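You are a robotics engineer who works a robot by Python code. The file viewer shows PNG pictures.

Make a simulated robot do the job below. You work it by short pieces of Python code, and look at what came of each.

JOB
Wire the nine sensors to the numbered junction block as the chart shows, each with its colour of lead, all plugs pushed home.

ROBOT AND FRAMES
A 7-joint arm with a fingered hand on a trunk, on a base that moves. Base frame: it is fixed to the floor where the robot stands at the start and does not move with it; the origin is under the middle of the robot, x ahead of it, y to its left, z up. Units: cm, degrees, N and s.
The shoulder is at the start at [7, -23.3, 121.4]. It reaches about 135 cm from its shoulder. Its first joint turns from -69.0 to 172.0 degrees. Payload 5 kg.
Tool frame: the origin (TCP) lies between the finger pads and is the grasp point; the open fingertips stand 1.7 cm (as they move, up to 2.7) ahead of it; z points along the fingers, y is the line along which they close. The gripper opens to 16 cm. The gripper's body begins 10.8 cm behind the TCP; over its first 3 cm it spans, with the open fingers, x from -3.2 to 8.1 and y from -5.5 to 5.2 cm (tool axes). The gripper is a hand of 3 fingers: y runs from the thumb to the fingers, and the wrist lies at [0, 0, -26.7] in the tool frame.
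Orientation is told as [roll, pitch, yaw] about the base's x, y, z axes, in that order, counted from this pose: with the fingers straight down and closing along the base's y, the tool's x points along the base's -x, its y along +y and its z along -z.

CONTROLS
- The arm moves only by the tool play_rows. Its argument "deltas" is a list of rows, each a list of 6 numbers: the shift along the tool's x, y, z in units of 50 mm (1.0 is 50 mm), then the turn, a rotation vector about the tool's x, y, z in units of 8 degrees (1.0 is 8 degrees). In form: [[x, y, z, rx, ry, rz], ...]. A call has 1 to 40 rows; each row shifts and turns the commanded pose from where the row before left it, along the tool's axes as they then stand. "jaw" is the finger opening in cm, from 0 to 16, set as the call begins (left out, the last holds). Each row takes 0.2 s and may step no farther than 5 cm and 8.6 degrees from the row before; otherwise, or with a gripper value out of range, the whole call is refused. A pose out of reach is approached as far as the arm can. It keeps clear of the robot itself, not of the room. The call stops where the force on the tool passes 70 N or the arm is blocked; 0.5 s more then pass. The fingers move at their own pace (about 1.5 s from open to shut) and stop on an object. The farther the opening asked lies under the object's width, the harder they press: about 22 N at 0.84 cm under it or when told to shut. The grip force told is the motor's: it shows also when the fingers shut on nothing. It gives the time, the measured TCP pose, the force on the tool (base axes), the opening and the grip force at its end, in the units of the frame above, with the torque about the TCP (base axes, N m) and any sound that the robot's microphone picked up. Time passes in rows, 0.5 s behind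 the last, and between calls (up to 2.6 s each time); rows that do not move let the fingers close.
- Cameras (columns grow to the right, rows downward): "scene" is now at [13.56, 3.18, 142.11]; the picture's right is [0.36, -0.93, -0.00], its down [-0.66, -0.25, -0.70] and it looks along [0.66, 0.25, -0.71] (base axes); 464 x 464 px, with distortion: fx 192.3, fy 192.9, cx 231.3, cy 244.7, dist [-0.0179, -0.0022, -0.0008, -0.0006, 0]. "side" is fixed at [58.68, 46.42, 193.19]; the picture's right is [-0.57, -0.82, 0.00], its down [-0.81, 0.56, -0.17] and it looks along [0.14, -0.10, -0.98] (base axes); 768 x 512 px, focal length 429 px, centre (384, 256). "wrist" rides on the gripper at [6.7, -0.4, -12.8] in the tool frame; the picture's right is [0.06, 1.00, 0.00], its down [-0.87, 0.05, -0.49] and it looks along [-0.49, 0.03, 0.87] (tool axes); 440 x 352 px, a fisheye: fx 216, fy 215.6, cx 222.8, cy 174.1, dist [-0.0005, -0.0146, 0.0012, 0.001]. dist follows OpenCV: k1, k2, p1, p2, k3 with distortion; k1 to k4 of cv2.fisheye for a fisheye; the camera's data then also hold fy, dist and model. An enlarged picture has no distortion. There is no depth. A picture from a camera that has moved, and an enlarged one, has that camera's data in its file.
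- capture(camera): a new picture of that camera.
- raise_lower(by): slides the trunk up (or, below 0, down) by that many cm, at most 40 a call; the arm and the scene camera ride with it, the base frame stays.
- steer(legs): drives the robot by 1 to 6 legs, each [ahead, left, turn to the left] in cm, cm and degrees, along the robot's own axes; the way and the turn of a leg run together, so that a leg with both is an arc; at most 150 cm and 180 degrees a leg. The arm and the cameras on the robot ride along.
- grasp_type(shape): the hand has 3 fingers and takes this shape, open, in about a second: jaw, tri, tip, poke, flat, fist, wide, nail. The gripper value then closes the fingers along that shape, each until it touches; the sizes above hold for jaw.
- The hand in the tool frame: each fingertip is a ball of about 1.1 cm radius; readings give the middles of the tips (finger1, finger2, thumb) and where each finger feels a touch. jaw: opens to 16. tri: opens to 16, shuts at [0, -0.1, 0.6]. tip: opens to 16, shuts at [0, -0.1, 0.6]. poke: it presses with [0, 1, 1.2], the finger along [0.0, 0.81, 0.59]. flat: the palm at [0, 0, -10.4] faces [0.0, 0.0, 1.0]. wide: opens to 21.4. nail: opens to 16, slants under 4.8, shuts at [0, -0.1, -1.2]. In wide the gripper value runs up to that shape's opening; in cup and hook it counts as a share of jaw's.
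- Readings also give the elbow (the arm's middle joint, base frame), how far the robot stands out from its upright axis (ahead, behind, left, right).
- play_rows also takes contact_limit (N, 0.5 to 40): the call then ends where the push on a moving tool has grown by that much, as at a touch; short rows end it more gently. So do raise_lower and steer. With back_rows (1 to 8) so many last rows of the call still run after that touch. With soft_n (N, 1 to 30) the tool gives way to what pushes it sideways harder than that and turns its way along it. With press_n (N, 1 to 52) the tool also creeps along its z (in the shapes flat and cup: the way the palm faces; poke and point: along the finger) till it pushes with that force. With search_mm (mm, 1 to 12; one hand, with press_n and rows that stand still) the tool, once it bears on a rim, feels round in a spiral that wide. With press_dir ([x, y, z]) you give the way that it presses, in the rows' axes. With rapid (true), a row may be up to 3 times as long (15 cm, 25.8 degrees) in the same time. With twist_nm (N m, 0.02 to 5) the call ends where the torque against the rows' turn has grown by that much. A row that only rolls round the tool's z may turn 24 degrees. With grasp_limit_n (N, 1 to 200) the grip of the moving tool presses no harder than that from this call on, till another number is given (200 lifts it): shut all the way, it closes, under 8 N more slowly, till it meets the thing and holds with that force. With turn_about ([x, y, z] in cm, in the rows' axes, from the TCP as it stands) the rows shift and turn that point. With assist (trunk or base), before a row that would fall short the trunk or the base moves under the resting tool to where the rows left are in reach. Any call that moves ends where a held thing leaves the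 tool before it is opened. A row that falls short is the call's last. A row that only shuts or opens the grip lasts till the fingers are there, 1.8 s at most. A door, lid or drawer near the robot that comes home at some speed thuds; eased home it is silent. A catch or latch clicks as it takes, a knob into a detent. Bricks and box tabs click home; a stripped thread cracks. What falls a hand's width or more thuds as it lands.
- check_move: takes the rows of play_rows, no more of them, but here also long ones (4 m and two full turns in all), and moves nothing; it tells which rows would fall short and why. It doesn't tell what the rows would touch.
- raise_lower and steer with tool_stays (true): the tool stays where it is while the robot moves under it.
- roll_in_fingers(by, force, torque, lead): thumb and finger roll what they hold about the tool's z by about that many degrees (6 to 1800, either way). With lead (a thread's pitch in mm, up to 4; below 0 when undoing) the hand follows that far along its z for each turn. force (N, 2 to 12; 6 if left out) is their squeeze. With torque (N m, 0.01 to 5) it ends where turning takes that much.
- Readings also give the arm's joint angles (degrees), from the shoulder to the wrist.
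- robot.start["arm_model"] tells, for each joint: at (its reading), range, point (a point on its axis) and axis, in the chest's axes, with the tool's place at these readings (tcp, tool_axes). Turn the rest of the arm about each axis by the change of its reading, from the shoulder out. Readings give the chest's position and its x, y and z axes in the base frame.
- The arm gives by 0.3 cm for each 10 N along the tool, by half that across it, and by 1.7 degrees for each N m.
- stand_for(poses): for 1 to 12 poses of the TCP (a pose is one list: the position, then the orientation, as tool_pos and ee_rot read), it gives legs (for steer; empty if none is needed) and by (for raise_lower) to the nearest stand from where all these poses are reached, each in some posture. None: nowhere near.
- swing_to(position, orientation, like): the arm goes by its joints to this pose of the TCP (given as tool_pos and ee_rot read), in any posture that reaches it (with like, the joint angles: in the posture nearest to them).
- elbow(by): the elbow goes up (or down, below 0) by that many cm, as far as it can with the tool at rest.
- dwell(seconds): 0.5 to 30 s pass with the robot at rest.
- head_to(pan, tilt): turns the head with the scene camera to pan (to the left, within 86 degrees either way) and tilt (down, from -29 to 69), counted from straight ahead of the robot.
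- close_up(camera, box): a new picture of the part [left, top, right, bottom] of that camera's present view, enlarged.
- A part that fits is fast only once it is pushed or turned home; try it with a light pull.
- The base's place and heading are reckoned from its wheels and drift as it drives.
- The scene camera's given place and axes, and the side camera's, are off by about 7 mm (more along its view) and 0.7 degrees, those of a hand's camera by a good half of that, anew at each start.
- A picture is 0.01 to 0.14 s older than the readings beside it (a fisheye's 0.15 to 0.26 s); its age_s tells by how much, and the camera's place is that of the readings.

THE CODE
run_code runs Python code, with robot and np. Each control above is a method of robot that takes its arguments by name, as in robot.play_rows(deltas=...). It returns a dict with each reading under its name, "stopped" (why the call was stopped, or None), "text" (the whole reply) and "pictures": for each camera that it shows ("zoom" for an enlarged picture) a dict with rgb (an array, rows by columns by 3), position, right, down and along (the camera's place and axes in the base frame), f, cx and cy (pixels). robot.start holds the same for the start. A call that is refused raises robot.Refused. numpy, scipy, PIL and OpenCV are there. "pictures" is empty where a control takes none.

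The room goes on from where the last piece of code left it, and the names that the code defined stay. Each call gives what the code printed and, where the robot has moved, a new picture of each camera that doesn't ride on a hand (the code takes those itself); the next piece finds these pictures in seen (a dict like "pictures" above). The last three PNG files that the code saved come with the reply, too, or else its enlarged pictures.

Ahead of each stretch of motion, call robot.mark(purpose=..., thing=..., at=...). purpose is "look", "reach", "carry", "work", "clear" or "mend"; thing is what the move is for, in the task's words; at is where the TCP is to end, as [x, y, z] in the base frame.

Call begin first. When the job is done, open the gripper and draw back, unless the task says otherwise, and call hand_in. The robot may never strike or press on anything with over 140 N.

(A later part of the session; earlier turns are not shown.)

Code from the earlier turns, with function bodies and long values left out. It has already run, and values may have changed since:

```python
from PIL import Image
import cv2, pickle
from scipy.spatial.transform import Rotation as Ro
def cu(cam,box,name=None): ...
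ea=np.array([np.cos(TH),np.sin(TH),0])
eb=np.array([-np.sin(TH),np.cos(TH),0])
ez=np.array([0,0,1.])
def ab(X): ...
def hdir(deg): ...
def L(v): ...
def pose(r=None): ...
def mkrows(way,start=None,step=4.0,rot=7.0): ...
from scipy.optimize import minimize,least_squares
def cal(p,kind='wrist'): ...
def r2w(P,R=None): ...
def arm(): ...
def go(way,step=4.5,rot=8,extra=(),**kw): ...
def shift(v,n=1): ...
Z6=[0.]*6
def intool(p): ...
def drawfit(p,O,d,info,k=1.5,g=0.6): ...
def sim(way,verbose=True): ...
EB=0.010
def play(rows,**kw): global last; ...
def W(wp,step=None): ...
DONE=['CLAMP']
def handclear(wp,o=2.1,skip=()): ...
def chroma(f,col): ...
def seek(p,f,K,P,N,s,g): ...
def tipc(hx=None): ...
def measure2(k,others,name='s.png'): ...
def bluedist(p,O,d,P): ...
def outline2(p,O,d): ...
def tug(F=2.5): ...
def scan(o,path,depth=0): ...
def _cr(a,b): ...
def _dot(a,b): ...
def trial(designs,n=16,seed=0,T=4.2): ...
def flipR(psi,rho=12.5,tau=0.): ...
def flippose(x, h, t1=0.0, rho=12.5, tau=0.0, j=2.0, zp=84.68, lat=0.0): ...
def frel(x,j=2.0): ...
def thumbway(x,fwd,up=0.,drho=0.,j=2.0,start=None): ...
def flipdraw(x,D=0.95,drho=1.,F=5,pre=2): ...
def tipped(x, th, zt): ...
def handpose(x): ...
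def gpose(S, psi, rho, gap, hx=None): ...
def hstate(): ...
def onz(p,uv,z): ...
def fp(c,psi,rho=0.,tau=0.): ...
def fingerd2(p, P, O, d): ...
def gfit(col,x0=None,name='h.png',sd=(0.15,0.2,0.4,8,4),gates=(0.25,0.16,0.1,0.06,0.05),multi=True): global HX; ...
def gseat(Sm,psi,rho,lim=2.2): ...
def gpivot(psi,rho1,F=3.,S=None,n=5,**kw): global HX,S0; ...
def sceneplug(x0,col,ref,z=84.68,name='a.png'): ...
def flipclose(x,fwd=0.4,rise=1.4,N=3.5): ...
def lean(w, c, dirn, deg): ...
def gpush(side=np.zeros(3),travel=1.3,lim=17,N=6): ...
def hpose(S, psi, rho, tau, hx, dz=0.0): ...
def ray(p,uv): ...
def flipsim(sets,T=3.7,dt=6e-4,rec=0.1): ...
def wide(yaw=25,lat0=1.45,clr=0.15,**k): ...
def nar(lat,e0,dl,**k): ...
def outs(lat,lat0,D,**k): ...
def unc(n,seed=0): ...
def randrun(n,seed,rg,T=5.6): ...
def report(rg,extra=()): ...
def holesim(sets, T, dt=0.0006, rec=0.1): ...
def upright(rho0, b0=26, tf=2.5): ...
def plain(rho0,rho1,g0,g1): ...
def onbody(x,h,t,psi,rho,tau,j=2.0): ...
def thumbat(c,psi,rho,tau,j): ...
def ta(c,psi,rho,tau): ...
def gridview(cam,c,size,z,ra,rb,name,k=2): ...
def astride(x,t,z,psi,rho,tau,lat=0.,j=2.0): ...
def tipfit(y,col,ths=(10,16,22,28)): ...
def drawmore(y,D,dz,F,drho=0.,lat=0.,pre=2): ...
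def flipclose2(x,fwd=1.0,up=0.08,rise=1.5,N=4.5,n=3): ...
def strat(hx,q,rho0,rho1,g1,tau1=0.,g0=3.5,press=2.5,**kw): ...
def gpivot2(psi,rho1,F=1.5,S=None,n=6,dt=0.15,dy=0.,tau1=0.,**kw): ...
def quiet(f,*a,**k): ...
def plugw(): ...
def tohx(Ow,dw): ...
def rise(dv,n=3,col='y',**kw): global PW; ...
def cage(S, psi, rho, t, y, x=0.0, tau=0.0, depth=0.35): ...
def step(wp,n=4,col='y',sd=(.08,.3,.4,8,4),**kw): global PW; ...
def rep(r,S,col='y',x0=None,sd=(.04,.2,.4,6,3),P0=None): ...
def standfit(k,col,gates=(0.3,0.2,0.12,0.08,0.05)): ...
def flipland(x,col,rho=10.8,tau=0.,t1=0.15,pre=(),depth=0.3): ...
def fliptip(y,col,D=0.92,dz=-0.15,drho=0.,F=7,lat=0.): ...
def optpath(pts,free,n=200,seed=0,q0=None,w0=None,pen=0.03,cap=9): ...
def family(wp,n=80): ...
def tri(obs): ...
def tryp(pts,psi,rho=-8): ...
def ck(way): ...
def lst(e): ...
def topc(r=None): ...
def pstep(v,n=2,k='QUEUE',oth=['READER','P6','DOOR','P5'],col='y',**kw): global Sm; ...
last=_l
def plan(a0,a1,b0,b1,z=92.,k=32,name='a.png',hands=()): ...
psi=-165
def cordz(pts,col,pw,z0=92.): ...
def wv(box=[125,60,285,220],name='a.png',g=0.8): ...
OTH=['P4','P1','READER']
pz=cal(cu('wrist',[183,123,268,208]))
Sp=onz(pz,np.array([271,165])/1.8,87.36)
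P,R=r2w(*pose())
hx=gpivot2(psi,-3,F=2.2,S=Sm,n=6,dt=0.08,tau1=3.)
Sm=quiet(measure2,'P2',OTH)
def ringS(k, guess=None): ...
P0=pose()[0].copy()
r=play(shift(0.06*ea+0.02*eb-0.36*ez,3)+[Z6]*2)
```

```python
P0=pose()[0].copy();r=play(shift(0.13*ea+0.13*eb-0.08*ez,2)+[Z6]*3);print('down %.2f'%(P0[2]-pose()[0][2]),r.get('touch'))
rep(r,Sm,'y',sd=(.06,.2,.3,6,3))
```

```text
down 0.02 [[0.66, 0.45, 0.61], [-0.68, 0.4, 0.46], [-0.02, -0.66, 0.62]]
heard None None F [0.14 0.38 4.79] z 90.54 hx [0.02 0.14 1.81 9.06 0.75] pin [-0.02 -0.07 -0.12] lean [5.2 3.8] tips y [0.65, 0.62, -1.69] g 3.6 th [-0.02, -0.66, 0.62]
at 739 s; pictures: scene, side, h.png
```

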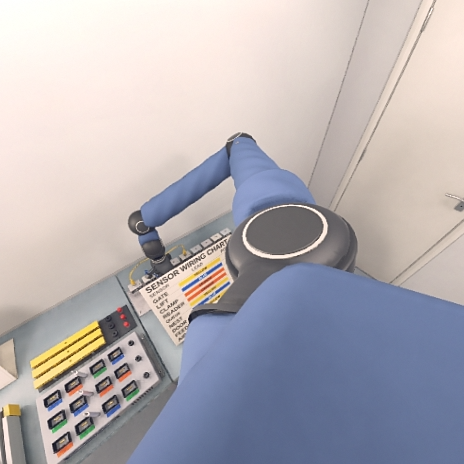

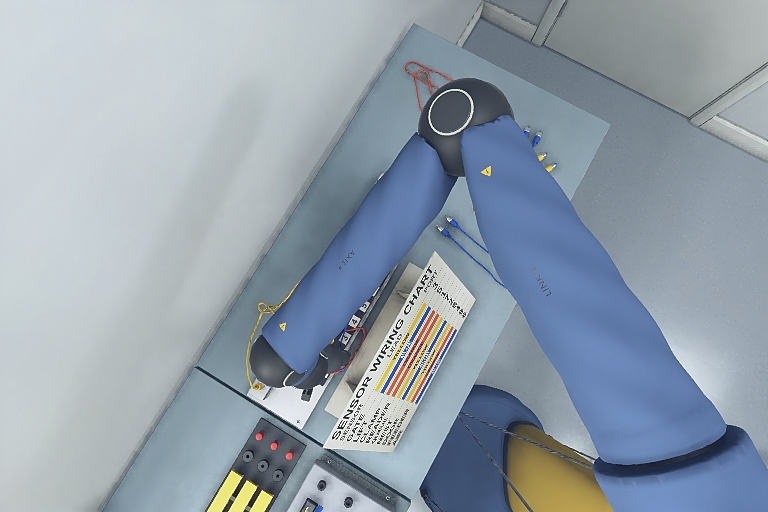

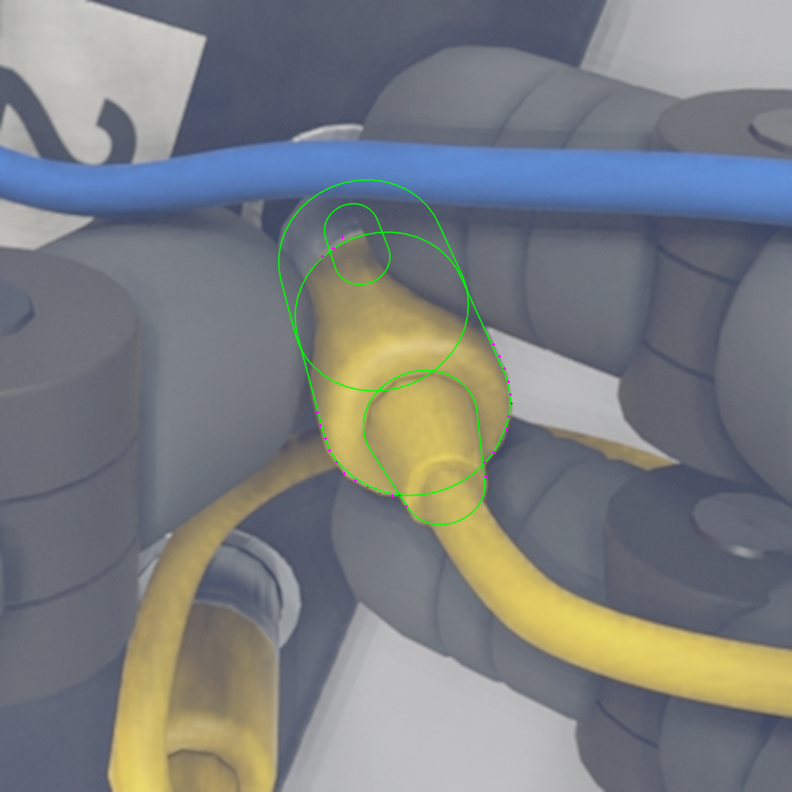

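```python
def rigid(d1=ez,k=1.0,dz=0.,off=np.zeros(3)):
    P,R=r2w(*pose());O,d=plugw();c=O-0.6*d;ax=np.cross(d,d1);Q=Ro.from_rotvec(k*ax/np.linalg.norm(ax)*np.arcsin(np.linalg.norm(ax))).as_matrix()
    return c+Q@(P-c)+dz*ez+off,Q@R
wp=rigid(k=0.95,dz=-0.1);print(handclear(wp,0.6),sim([wp]))
r=play(mkrows([W(wp,0.15)],rot=1.6)+[Z6]*2);print(r.get('touch'),arm())
rep(r,Sm,'y',sd=(.06,.2,.3,6,3));print(hstate())
```

```text
[83. 29. 90.] [  69.   70. -101.  121.  -63.  -29.  148.] m 21 chart 2.2 wall 23.6
sens 2.5 block 1.2 wall 22.5 table 5.1 plug 1.1 P1 (21.38110320445196, 2.2307796010174066, 23.596302061653347, 0.01003736567464107)
[[0.78, 0.42, 0.47], [-0.71, 0.36, 0.48], [0.0, -0.68, 0.55]] elbow ab [ 74. -11. 143.] chart 2.0 wall 23.8
heard None None F [0.52 0.14 4.36] z 90.28 hx [ 0.01  0.14  1.7  10.33  0.51] pin [-0.14 -0.06 -0.26] lean [1.3 0.8] tips y [0.65, 0.62, -1.69] g 3.5 th [0.0, -0.68, 0.55]
pin tip [82.69 28.87 87.11] psi -164.9 rho -8.9 tau 1.0 lean [1.26 0.84]
at 740 s; pictures: scene, side, h.png
```

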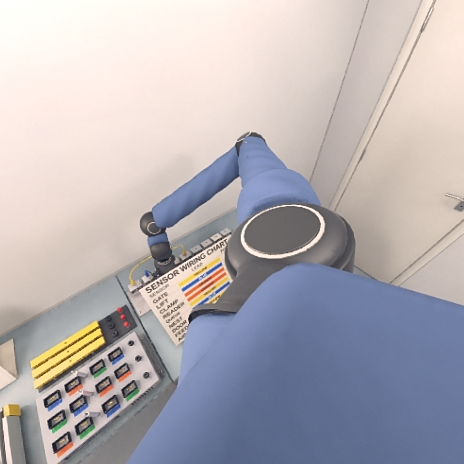

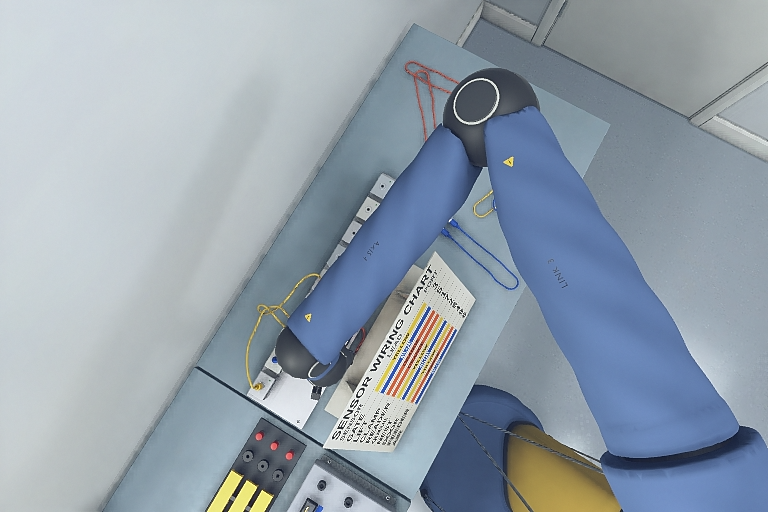

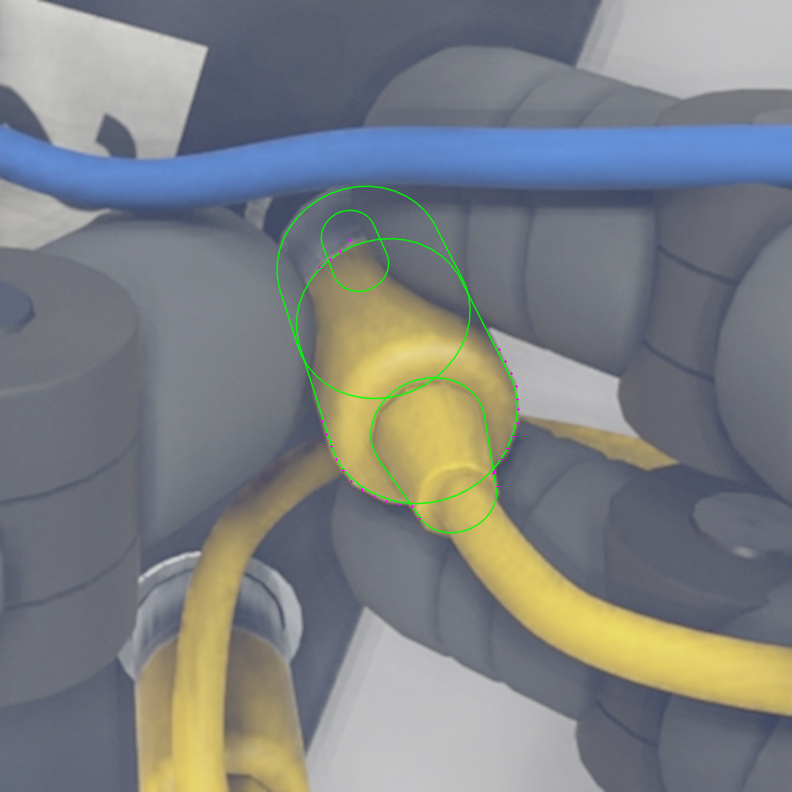

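```python
PW=plugw()
r=play(shift(0.1*ez,1)+[Z6]*3,jaw=1.45);print(r['stopped'],r.get('touch'),r['fingertips'],ab(np.array(r['mean force'])))
h0=tohx(*PW);print(h0)
try:
    gfit0('y',x0=h0,sd=(.2,.4,.25,10,6));P,R=r2w(*pose());print(hstate(),'pin',ab(P+R@tipc()-Sm)-[0,0,0.3])
except Exception as e: print(e);cu('wrist',[183,123,268,208],'h.png')
```

```text
None None [[1.46, 1.85, 0.67], [-1.45, 1.95, 0.65], [0.0, -1.87, 0.42]] [-0.56 -0.27  0.96]
[-0.02  0.14  1.74 10.43  0.51]
gfit [ 0.01  0.34  1.73 14.97  1.36] pin end [ 0.07 -0.26  2.85] n 162 q 140 rms 0.012 sd [0.07 0.04 0.14 0.77 1.14] t of pads [2.02 2.13 1.33] gaps [0.46 0.53 0.42]
pin tip [82.69 28.94 87.16] psi -164.9 rho -9.0 tau 1.0 lean [5.86 1.18] pin [-0.15  0.01 -0.21]
at 741 s; pictures: scene, side, h.png
```

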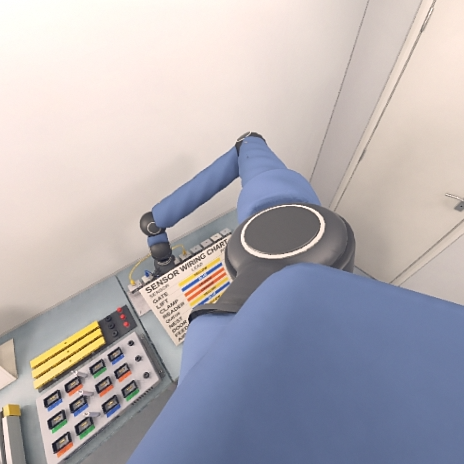

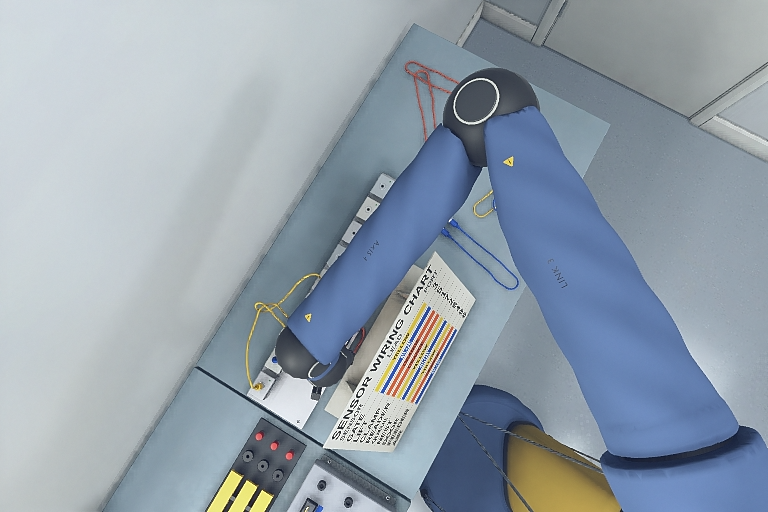

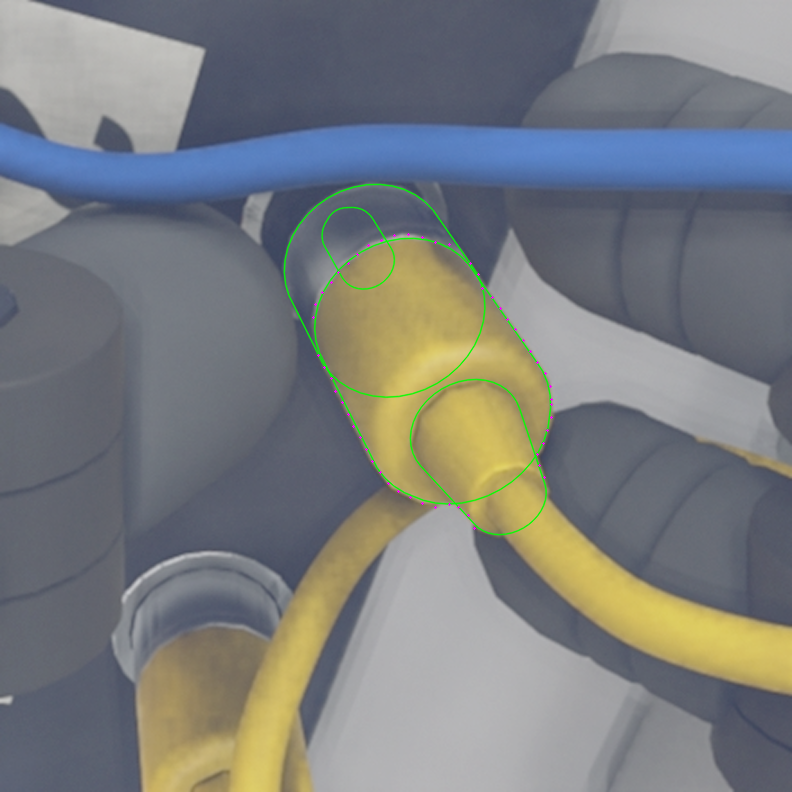

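```python
def diagpose(O,d,psi,t=2.15,x=-0.75,y=0.03,beta=3.5,tau=None):
    # hand round the standing plug (face O, axis d): axis through tool (x,y,0.55), square to the thumb-finger line
    f=hdir(psi);lean=np.degrees(np.arctan2(-d@f,d[2]));tl=np.degrees(np.arctan2(d@hdir(psi+90),d[2]))
    R=flipR(psi,lean-beta,0);R=Ro.from_rotvec(-np.radians(tl if tau is None else tau)*f).as_matrix()@R
    return O+t*d-R@np.array([x,y,0.55]),R
O,d=plugw();wp=diagpose(O,d,psi,t=2.2);print(handclear(wp,1.4),sim([wp]))
PW=(O,d);r=play(mkrows([W(wp,0.3)],rot=3)+[Z6]);print(r['stopped'],r.get('touch'),ab(np.array(r['ft_force'])))
h0=tohx(*PW);print(h0)
try:
    gfit0('y',x0=h0,sd=(.2,.3,.2,6,6));P,R=r2w(*pose());print(hstate(),'pin',ab(P+R@tipc()-Sm)-[0,0,0.3])
except Exception as e: print(e);cu('wrist',[183,123,268,208],'h.png')
```

```text
[83. 30. 91.] [  72.   66. -100.  114.  -70.  -15.  148.] m 14 chart 4.3 wall 18.6
sens 1.7 block 1.8 wall 21.2 table 5.2 plug 0.4 P1 (14.444515029032187, 4.293932305248008, 18.603290089259914, 0.007994330905620236)
None None [-0.63 -1.36  1.2 ]
[-0.69 -0.07  2.26  3.37 -0.23]
gfit [-0.65  0.28  2.24  6.65 -2.03] pin end [-0.75 -0.05  3.42] n 141 q 129 rms 0.008 sd [0.07 0.02 0.13 0.53 1.13] t of pads [2.48 2.4  2.19] gaps [1.01 0.03 0.49]
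pin tip [82.88 28.94 87.19] psi -165.0 rho 2.6 tau -0.6 lean [8.53 3.76] pin [ 0.05  0.01 -0.18]
at 743 s; pictures: scene, side, h.png
```

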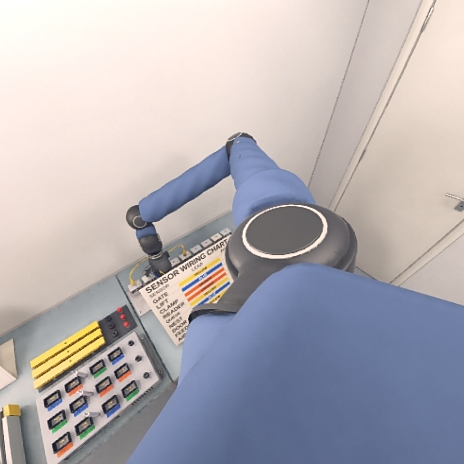

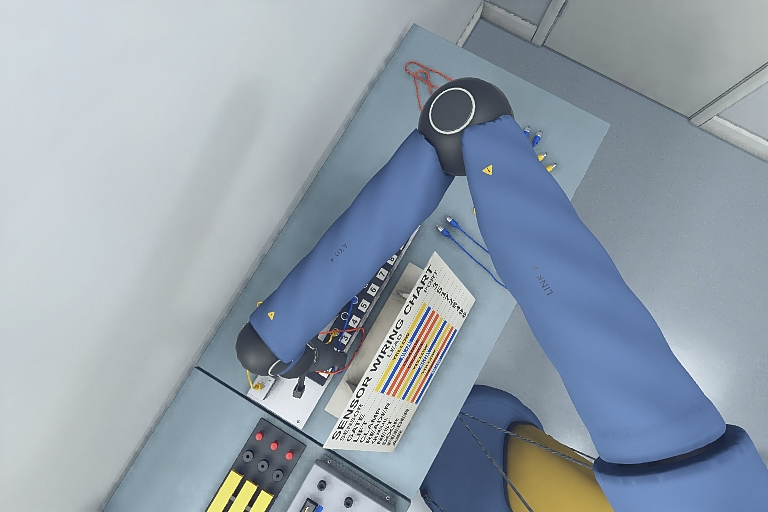

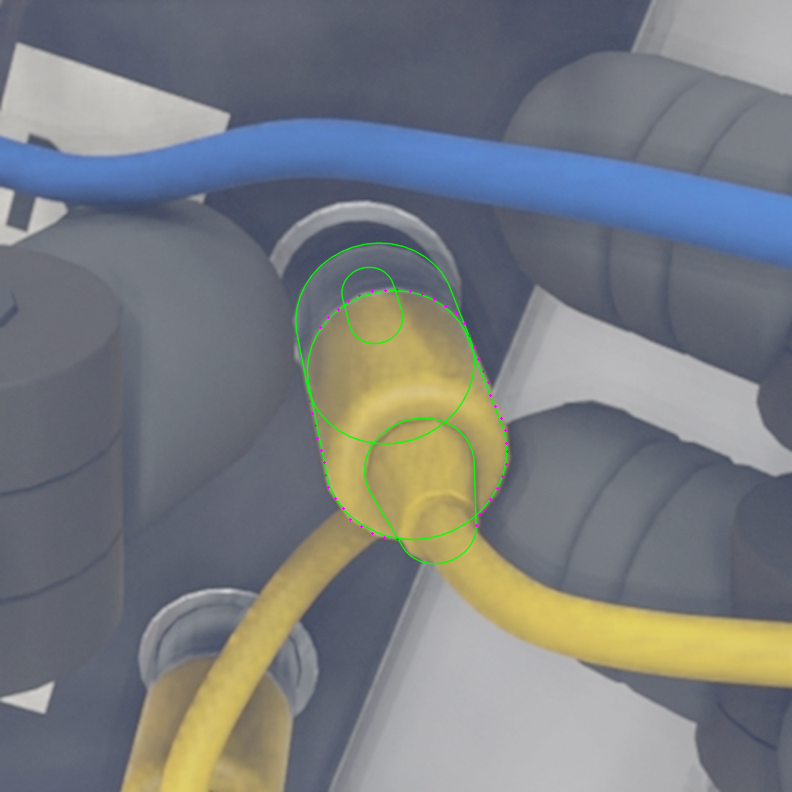

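```python
P,R=r2w(*pose());PW=plugw()
r=play(shift(0.14*R[:,0]+0.08*R[:,1],1)+[Z6]*4,jaw=0,grasp_limit_n=6);print(r['stopped'],r.get('touch'),r['fingertips'],r['opening'],r['grip_force'],ab(np.array(r['mean force'])))
h0=tohx(*PW);print(h0)
try:
    gfit0('y',x0=h0,sd=(.25,.3,.2,6,6));P,R=r2w(*pose());print(hstate(),'pin',ab(P+R@tipc()-Sm)-[0,0,0.3])
except Exception as e: print(e);cu('wrist',[183,123,268,208],'h.png')
```

```text
None [None, [-0.95, 0.88, 0.6], [-0.46, -0.59, 0.57]] [[1.48, 0.38, 0.51], [-1.55, 1.52, 0.64], [-0.01, -1.5, 0.47]] 0.36 5.7 [-1.02 -1.16  1.1 ]
[-0.84  0.12  2.06  6.65 -2.03]
gfit [ -0.71   0.18   2.16   1.29 -13.54] pin end [-1.36  0.12  3.28] n 86 q 70 rms 0.019 sd [0.05 0.02 0.15 0.88 1.29] t of pads [2.77 1.96 2.42] gaps [ 0.51 -0.05  0.05]
pin tip [83.29 28.6  87.13] psi -165.0 rho 2.6 tau -0.6 lean [ 0.34 13.37] pin [ 0.46 -0.33 -0.24]
at 744 s; pictures: scene, side, h.png
```

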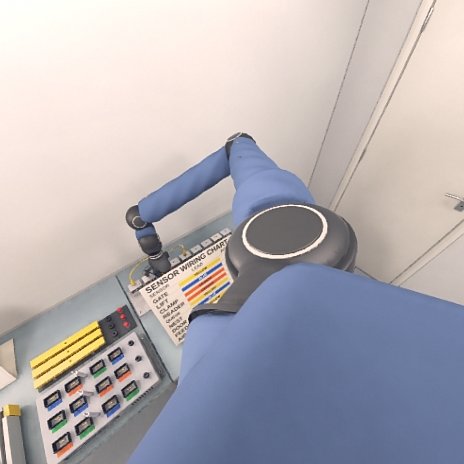

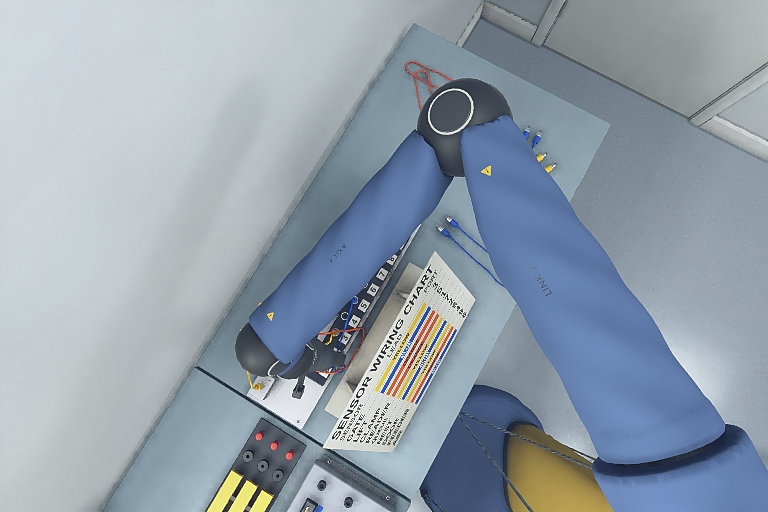

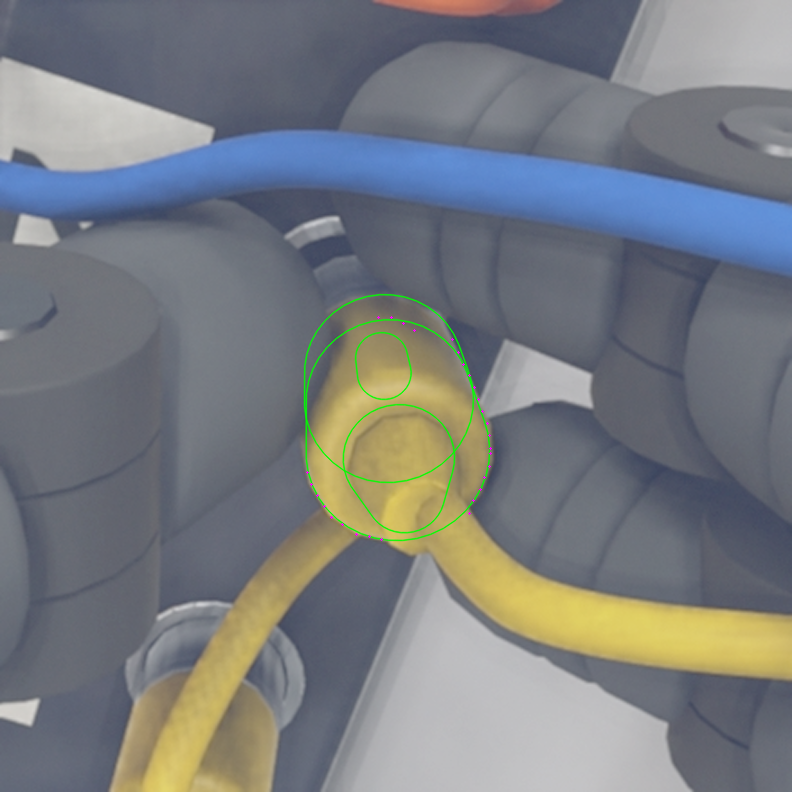

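```python
def pinchc(r=None,i=1):
    t=(r or last).get('touch');return (np.array(t[i])+np.array(t[2]))/2
def ringpx(uv,z,box=[183,123,268,208]): return onz(cal(cu('wrist',box)),np.array(uv)/1.8,z)
Sm=ringpx((362,306),87.36);P,R=r2w(*pose());c=P+R@pinchc();print(ab(Sm),ab(c-Sm))
d=(c-Sm)/np.linalg.norm(c-Sm);HX=tohx(Sm+0.65*d,d);print(HX,hstate())
wp=rigid(k=1.0,dz=-0.12);print(handclear(wp,0.6),sim([wp]))
r=play(mkrows([W(wp,0.2)],rot=2.2)+[Z6]*2,jaw=0,grasp_limit_n=16);print(r['stopped'],r.get('touch'),r['fingertips'],r['opening'],r['grip_force'],ab(np.array(r['mean force'])),arm())
Sm=quiet(measure2,'P2',OTH);h0=tohx(Sm+0.6*ez,ez);print(ab(Sm),h0);rep(r,Sm,'y',x0=h0,sd=(.2,.3,.2,4,2.5))
```

```text
[82.84 29.1  87.36] [0.43 0.14 2.77]
[-0.71  0.14  2.14  6.61 -1.18] pin tip [82.85 29.11 87.11] psi -165.0 rho 2.6 tau -0.6 lean [8.71 2.93]
    [82. 30. 91.] [  69.   70. -100.  120.  -63.  -26.  147.] m 18 chart 3.1 wall 20.5
sens 2.6 block 1.5 wall 22.4 table 5.2 plug 0.2 P1 (17.629327588677985, 3.0725940637580162, 20.517600003059826, 0.005267622491471732)
None [None, [-1.01, 0.97, 0.45], [-0.16, -0.46, 0.46]] [[1.5, -0.07, 0.3], [-1.46, 1.58, 0.62], [0.04, -1.17, 0.35]] 0.36 15.9 [ 0.11 -0.4   1.85] elbow ab [ 73. -11. 143.] chart 3.0 wall 22.8
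[82.71 28.86 87.36] [-0.85  0.02  2.2   6.5  -1.1 ]
Traceback (most recent call last):
  File "code437", line 8, in <module>
    Sm=quiet(measure2,'P2',OTH);h0=tohx(Sm+0.6*ez,ez);print(ab(Sm),h0);rep(r,Sm,'y',x0=h0,sd=(.2,.3,.2,4,2.5))
                                                                       ~~~^^^^^^^^^^^^^^^^^^^^^^^^^^^^^^^^^^^^
  File "code345", line 2, in rep
    x=quiet(gfit0,col,x0=HX if x0 is None else x0,sd=sd,multi=False);P,R=r2w(*pose());e=ab(P+R@tipc()-S)-[0,0,0.3]
  File "code335", line 4, in quiet
    with contextlib.redirect_stdout(io.StringIO()): return f(*a,**k)
                                                           ~^^^^^^^^
ValueError: max() iterable argument is empty
at 746 s; pictures: scene, side, s.png
```

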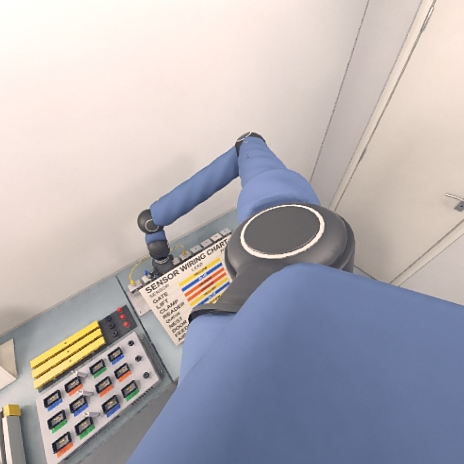

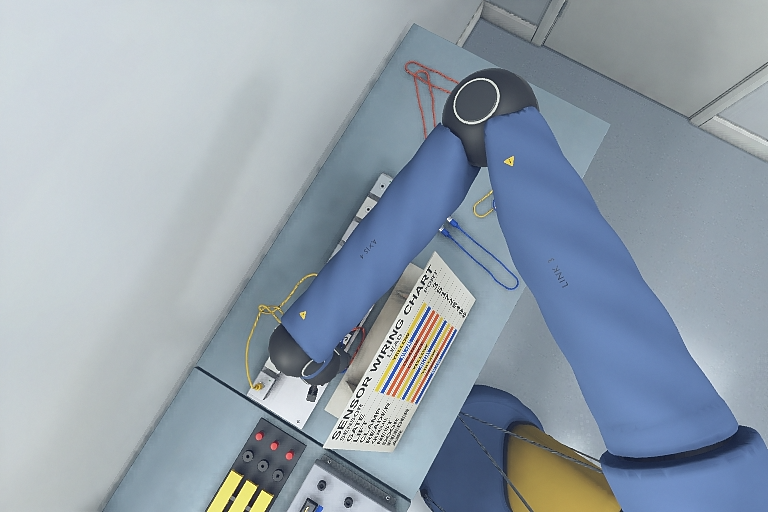

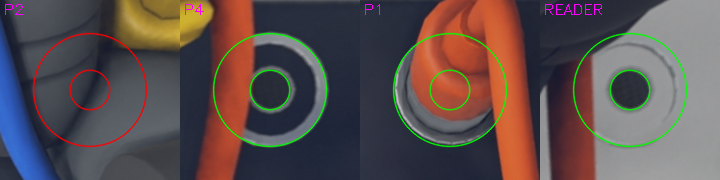

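```python
def ovl(hs,box=[190,135,265,210],name='a.png'):
    p=intool(cu('wrist',box));Image.fromarray(np.hstack([drawfit(p,*handpose(h),dict(P=np.zeros((0,2)),eq=np.ones(0,bool)),k=1.6,g=0.55) for h in hs])).save(name)
P,R=r2w(*pose());c=P+R@pinchc();d=(c-Sm)/np.linalg.norm(c-Sm);h1=tohx(Sm+0.6*d,d);print(ab(c-Sm),h1);ovl([h0,h1])
```

```text
[0.14 0.31 2.98] [-0.6   0.23  2.25 10.65 -6.16]
at 746 s; pictures: a.png
```

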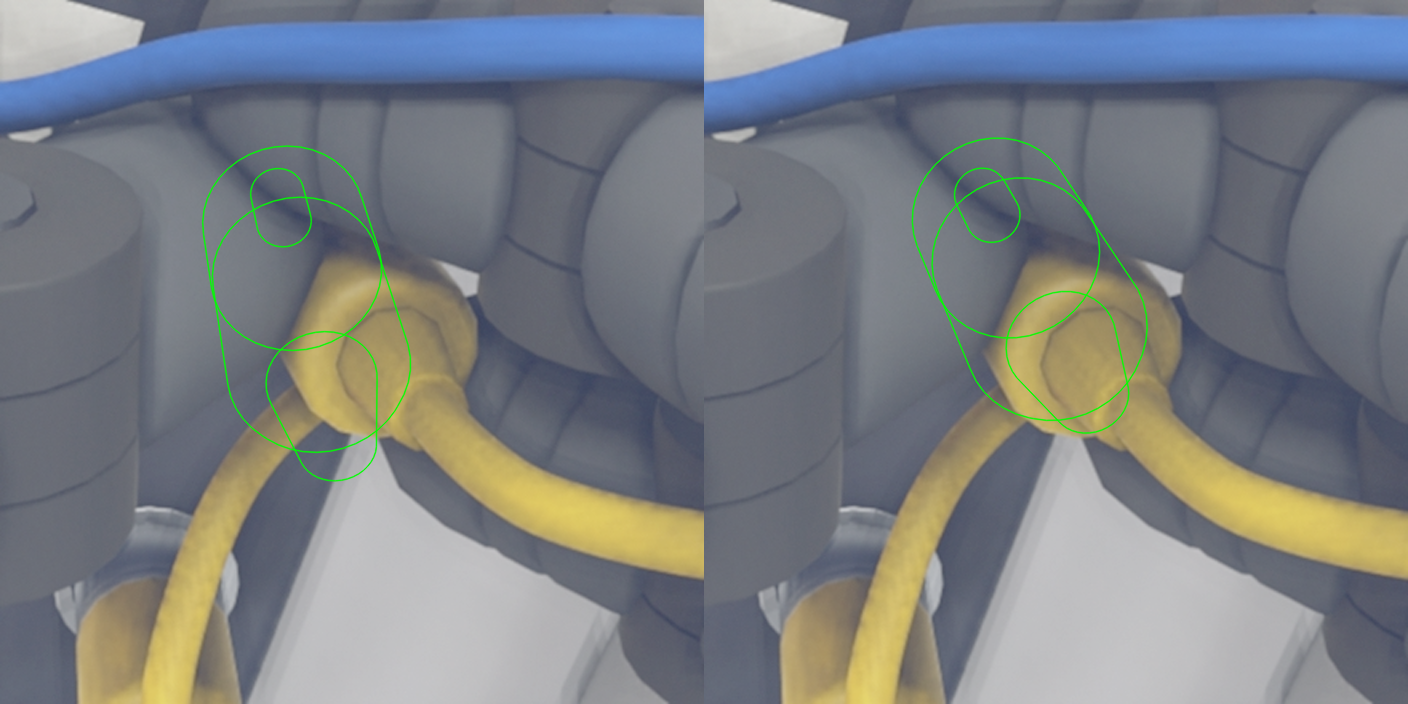

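```python
def topfit(S,col,depth=0.3,sdd=0.12,name='h.png',box=[185,130,270,215],starts=None,l0=(0,0),verbose=True):
    global HX
    p=intool(cu('wrist',box));P_,R_=r2w(*pose());f_=cv2.GaussianBlur(p['rgb'].astype(np.float32),(0,0),0.7);K=cv2.GaussianBlur(chroma(f_,col),(0,0),1.0)
    sd=np.array([0.035,0.035,sdd,12,12.])
    def wd(y): d=ez+np.tan(np.radians(y[3]))*ea+np.tan(np.radians(y[4]))*eb;d/=np.linalg.norm(d);return S+y[0]*ea+y[1]*eb+(0.3-depth-y[2])*ez+0.6*d,d
    def tp(y): O,d=wd(y);return R_.T@(O-P_),R_.T@d
    out=[]
    for la,lb in starts or [(a,b) for a in (-7,0,7) for b in (-7,0,7)]:
        x=np.array([0,0,0,l0[0]+la,l0[1]+lb],float)
        for g in (0.3,0.2,0.12,0.08,0.05):
            O,d=tp(x);P0,N,s=outline2(p,O,d);P,con,outk=seek(p,f_,K,P0,N,s,g);use=(con>0.05)&(np.linalg.norm(P-P0,axis=1)<(g+0.02)*s)
            if use.sum()<10: break
            def raw(y): return bluedist(p,*tp(y),P[use])/s-EB-y[5]
            def res(y): e=raw(y)/0.03;return np.r_[e/(1+(e/(g/0.04))**2)**0.3,y[:5]/sd,y[5]/0.008]
            r_=least_squares(res,np.r_[x,0],x_scale=np.r_[sd,0.01]);x=r_.x[:5]
        else: out.append((np.exp(-(raw(r_.x)/0.025)**2).sum()-0.5*((x/sd)**2).sum(),x,P[use]))
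    q,x,Pu=max(out,key=lambda t:t[0]);HX=tohx(*wd(x))
    if verbose: print('topfit lean',x[3:].round(1),'depth %.2f'%(depth+x[2]),'pin off',x[:2],'q %.0f'%q,'hx',HX)
    if name: Image.fromarray(drawfit(p,*tp(x),dict(P=Pu,eq=np.ones(len(Pu),bool)),k=1.8,g=0.55)).save(name)
    return x
topfit(Sm,'y');
```

```text
topfit lean [7.1 5.1] depth 0.25 pin off [0.02 0.01] q 61 hx [-0.7   0.45  2.23 14.65 -4.14]
at 746 s; pictures: h.png
```

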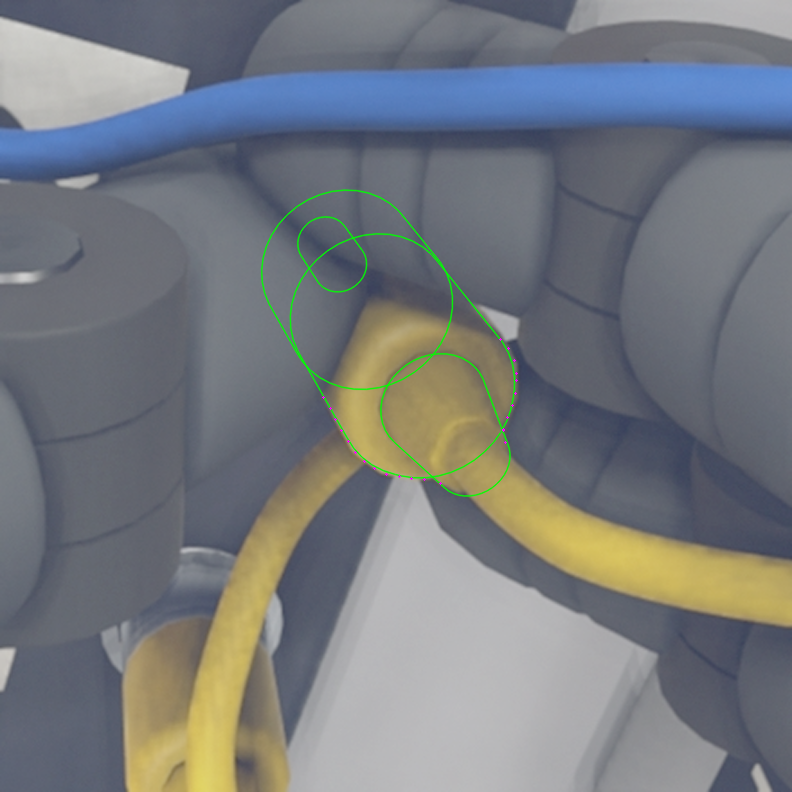

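```python
def dstep(v,n=2,k='P2',col='y',depth=0.35,**kw):
    global Sm
    P0=pose()[0].copy();r=play(shift(v,n)+[Z6]*2,**kw);F=ab(np.array(r.get('mean force',r['ft_force'])))
    print('heard',r.get('heard'),r['stopped'] and r['stopped'][:50],'F',F,'down %.2f'%(P0[2]-pose()[0][2]),'z %.2f'%r2w(*pose())[0][2],r.get('touch'),[t[1] for t in r['fingertips']],r['grip_force'])
    Sm=quiet(measure2,k,OTH);return topfit(Sm,col,depth=depth,sdd=0.2)
x_=dstep(-0.36*ea-0.26*eb-0.15*ez,3)
```

```text
heard None None F [2.63 0.23 3.2 ] down 0.10 z 90.67 [None, [-0.99, 1.0, 0.61], [-0.05, -0.43, 0.43]] [-0.07, 1.58, -1.15] 16.1
topfit lean [1.9 2.5] depth 0.24 pin off [ 0. -0.] q 60 hx [-0.67  0.49  2.14  9.19 -3.13]
at 747 s; pictures: scene, side, s.png, h.png
```

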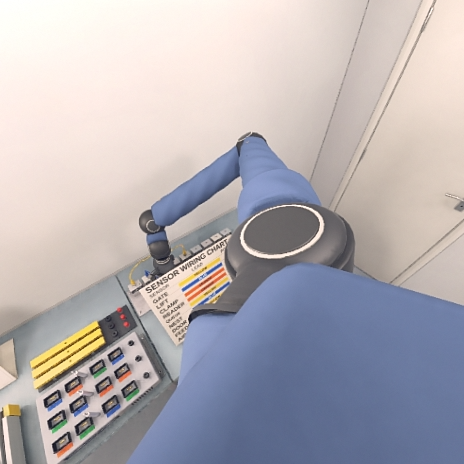

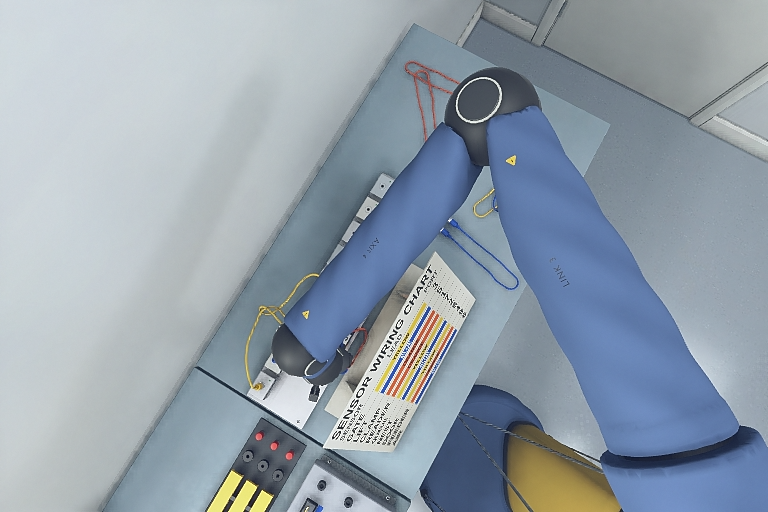

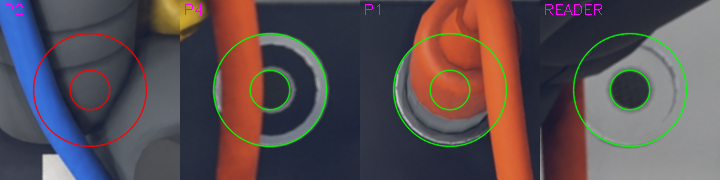

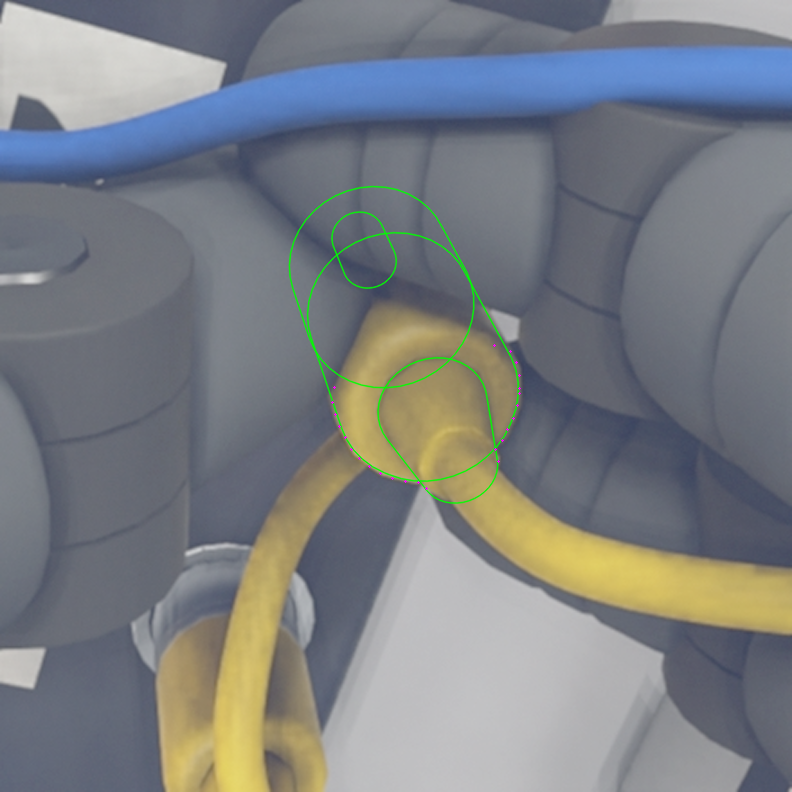

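```python
x_=dstep(0.02*ea-0.1*eb-0.6*ez,5,depth=0.55,contact_limit=12)
```

```text
heard None None F [ 1.26 -0.2  10.69] down 0.41 z 90.26 [None, [-1.02, 1.06, 0.56], [-0.1, -0.4, 0.4]] [-0.07, 1.58, -1.15] 15.4
topfit lean [2.6 1.3] depth 0.55 pin off [0.01 0.  ] q 69 hx [-0.66  0.54  2.03  9.59 -1.67]
at 748 s; pictures: scene, side, s.png, h.png
```

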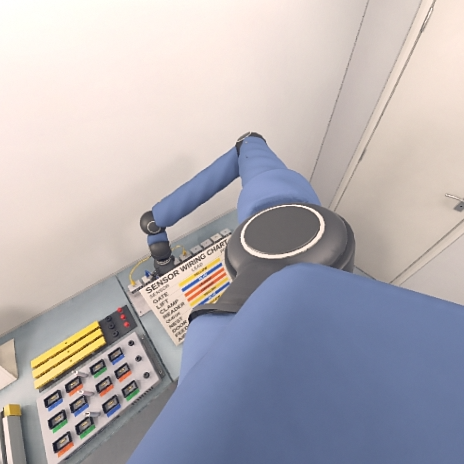

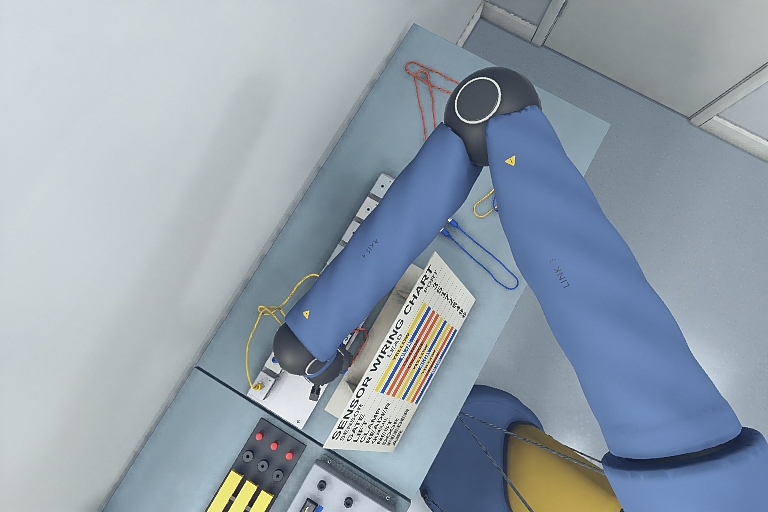

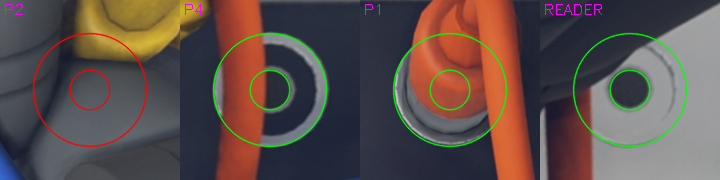

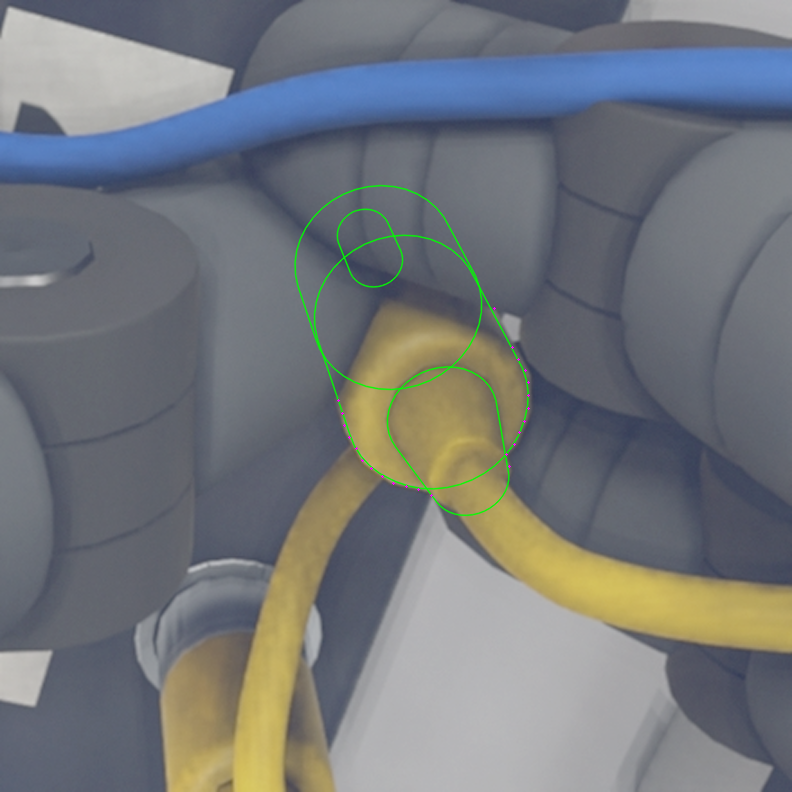

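```python
x_=dstep(-0.03*ea-0.03*eb-0.48*ez,4,depth=0.85,contact_limit=8)
```

```text
heard snap None F [-0.4  -0.09 10.21] down 0.48 z 89.78 [None, [-0.96, 1.12, 0.49], [-0.04, -0.4, 0.41]] [-0.06, 1.58, -1.15] 16.1
topfit lean [2.7 0.4] depth 0.89 pin off [0.01 0.  ] q 70 hx [-0.61  0.54  1.9   9.4  -0.81]
at 750 s; pictures: scene, side, s.png, h.png
```

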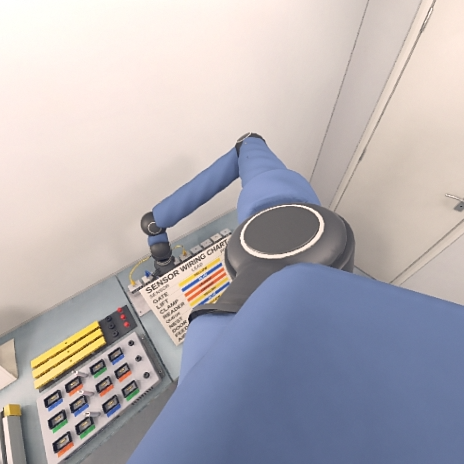

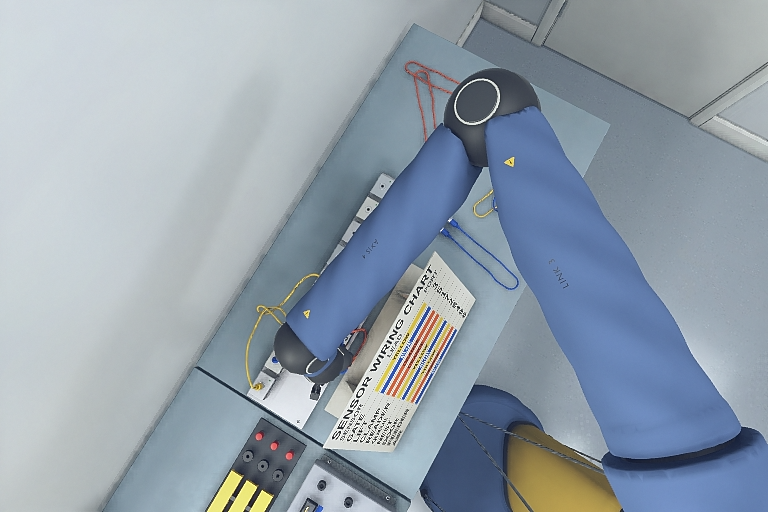

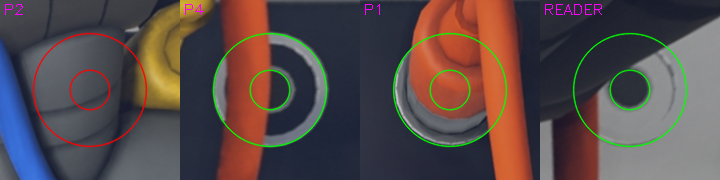

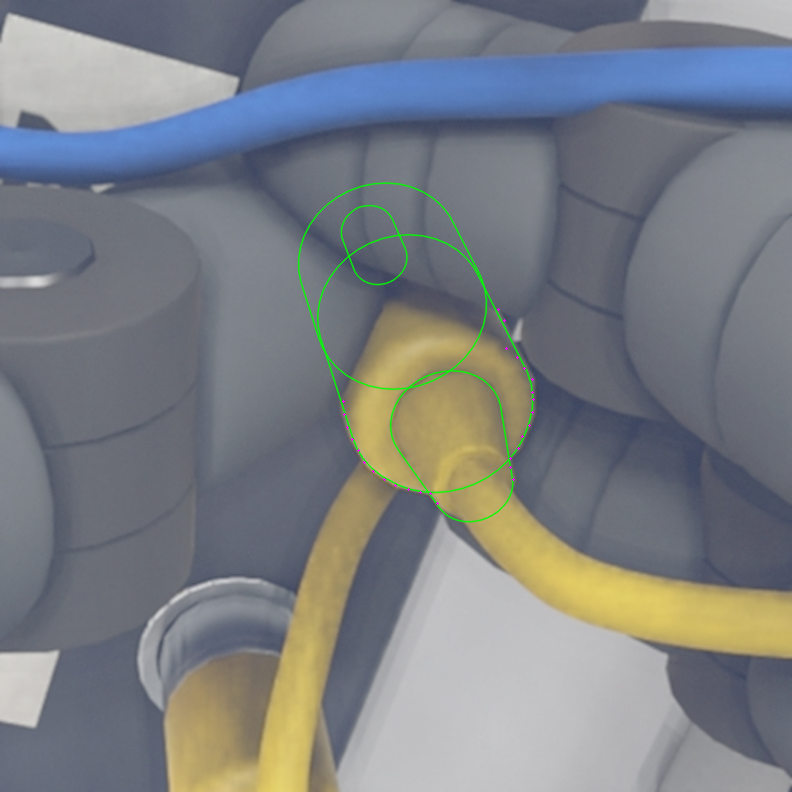

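```python
F=tug(3.0)
if F<-1:
    DONE.append('P2');P,R=r2w(*pose());robot.mark(purpose='clear',thing='yellow plug in port 2',at=L(pose()[0]+10*ez))
    r=play(shift(-0.08*ez,1)+shift(0.3*R[:,1]-0.3*R[:,0]+0.1*ez,2),jaw=2.0);print(r['stopped'],r.get('touch'),r['fingertips'],ab(np.array(r['ft_force'])))
    P,R=r2w(*pose());R1=flipR(psi,-2,0)
    r=go([W((P+2.2*ez+0.3*ea,R1),0.6),W((P+5.5*ez+0.8*ea-0.1*eb,R1),0.6)],contact_limit=3.5)
    wv([120,70,320,270])
```

```text
pull: force [1.81 0.3  0.09] up 0.08 heard None
at 751 s; pictures: scene, side
```

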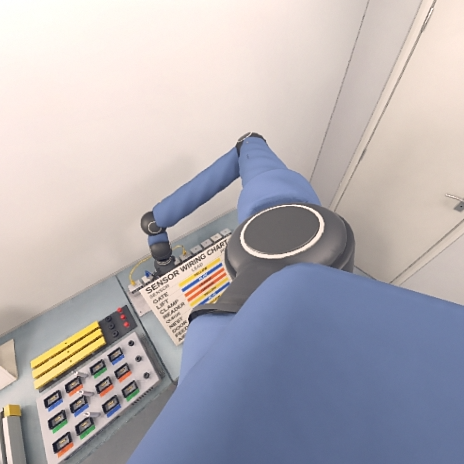

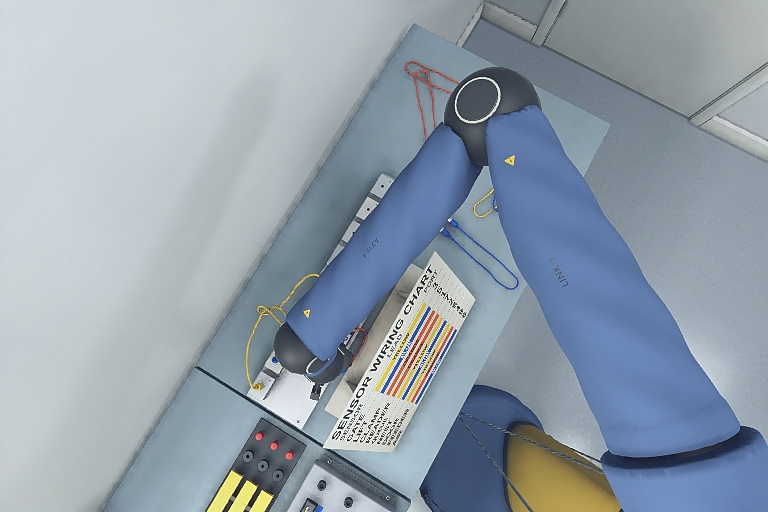

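```python
def tug(F=3.0):
    P0=pose()[0].copy();f0=last.get('mean force',last['ft_force'])[2];r=play(shift((max(f0,0)/16+F/17)*ez,2)+[Z6,Z6]);print('pull: force',ab(np.array(r['mean force'])),'up %.2f'%(pose()[0][2]-P0[2]),'heard',r.get('heard'));return r['mean force'][2]
F=tug(3.2)
if F<-1:
    DONE.append('P2');P,R=r2w(*pose());robot.mark(purpose='clear',thing='yellow plug in port 2',at=L(pose()[0]+10*ez))
    r=play(shift(-0.12*ez,1)+shift(0.3*R[:,1]-0.3*R[:,0]+0.1*ez,2),jaw=2.0);print(r['stopped'],r.get('touch'),r['fingertips'],ab(np.array(r['ft_force'])))
    P,R=r2w(*pose());R1=flipR(psi,-2,0)
    r=go([W((P+2.2*ez+0.3*ea,R1),0.6),W((P+5.5*ez+0.8*ea-0.1*eb,R1),0.6)],contact_limit=3.5)
    wv([120,70,320,270])
```

```text
pull: force [ 0.1   0.1  -0.23] up 0.46 heard None
at 753 s; pictures: scene, side
```

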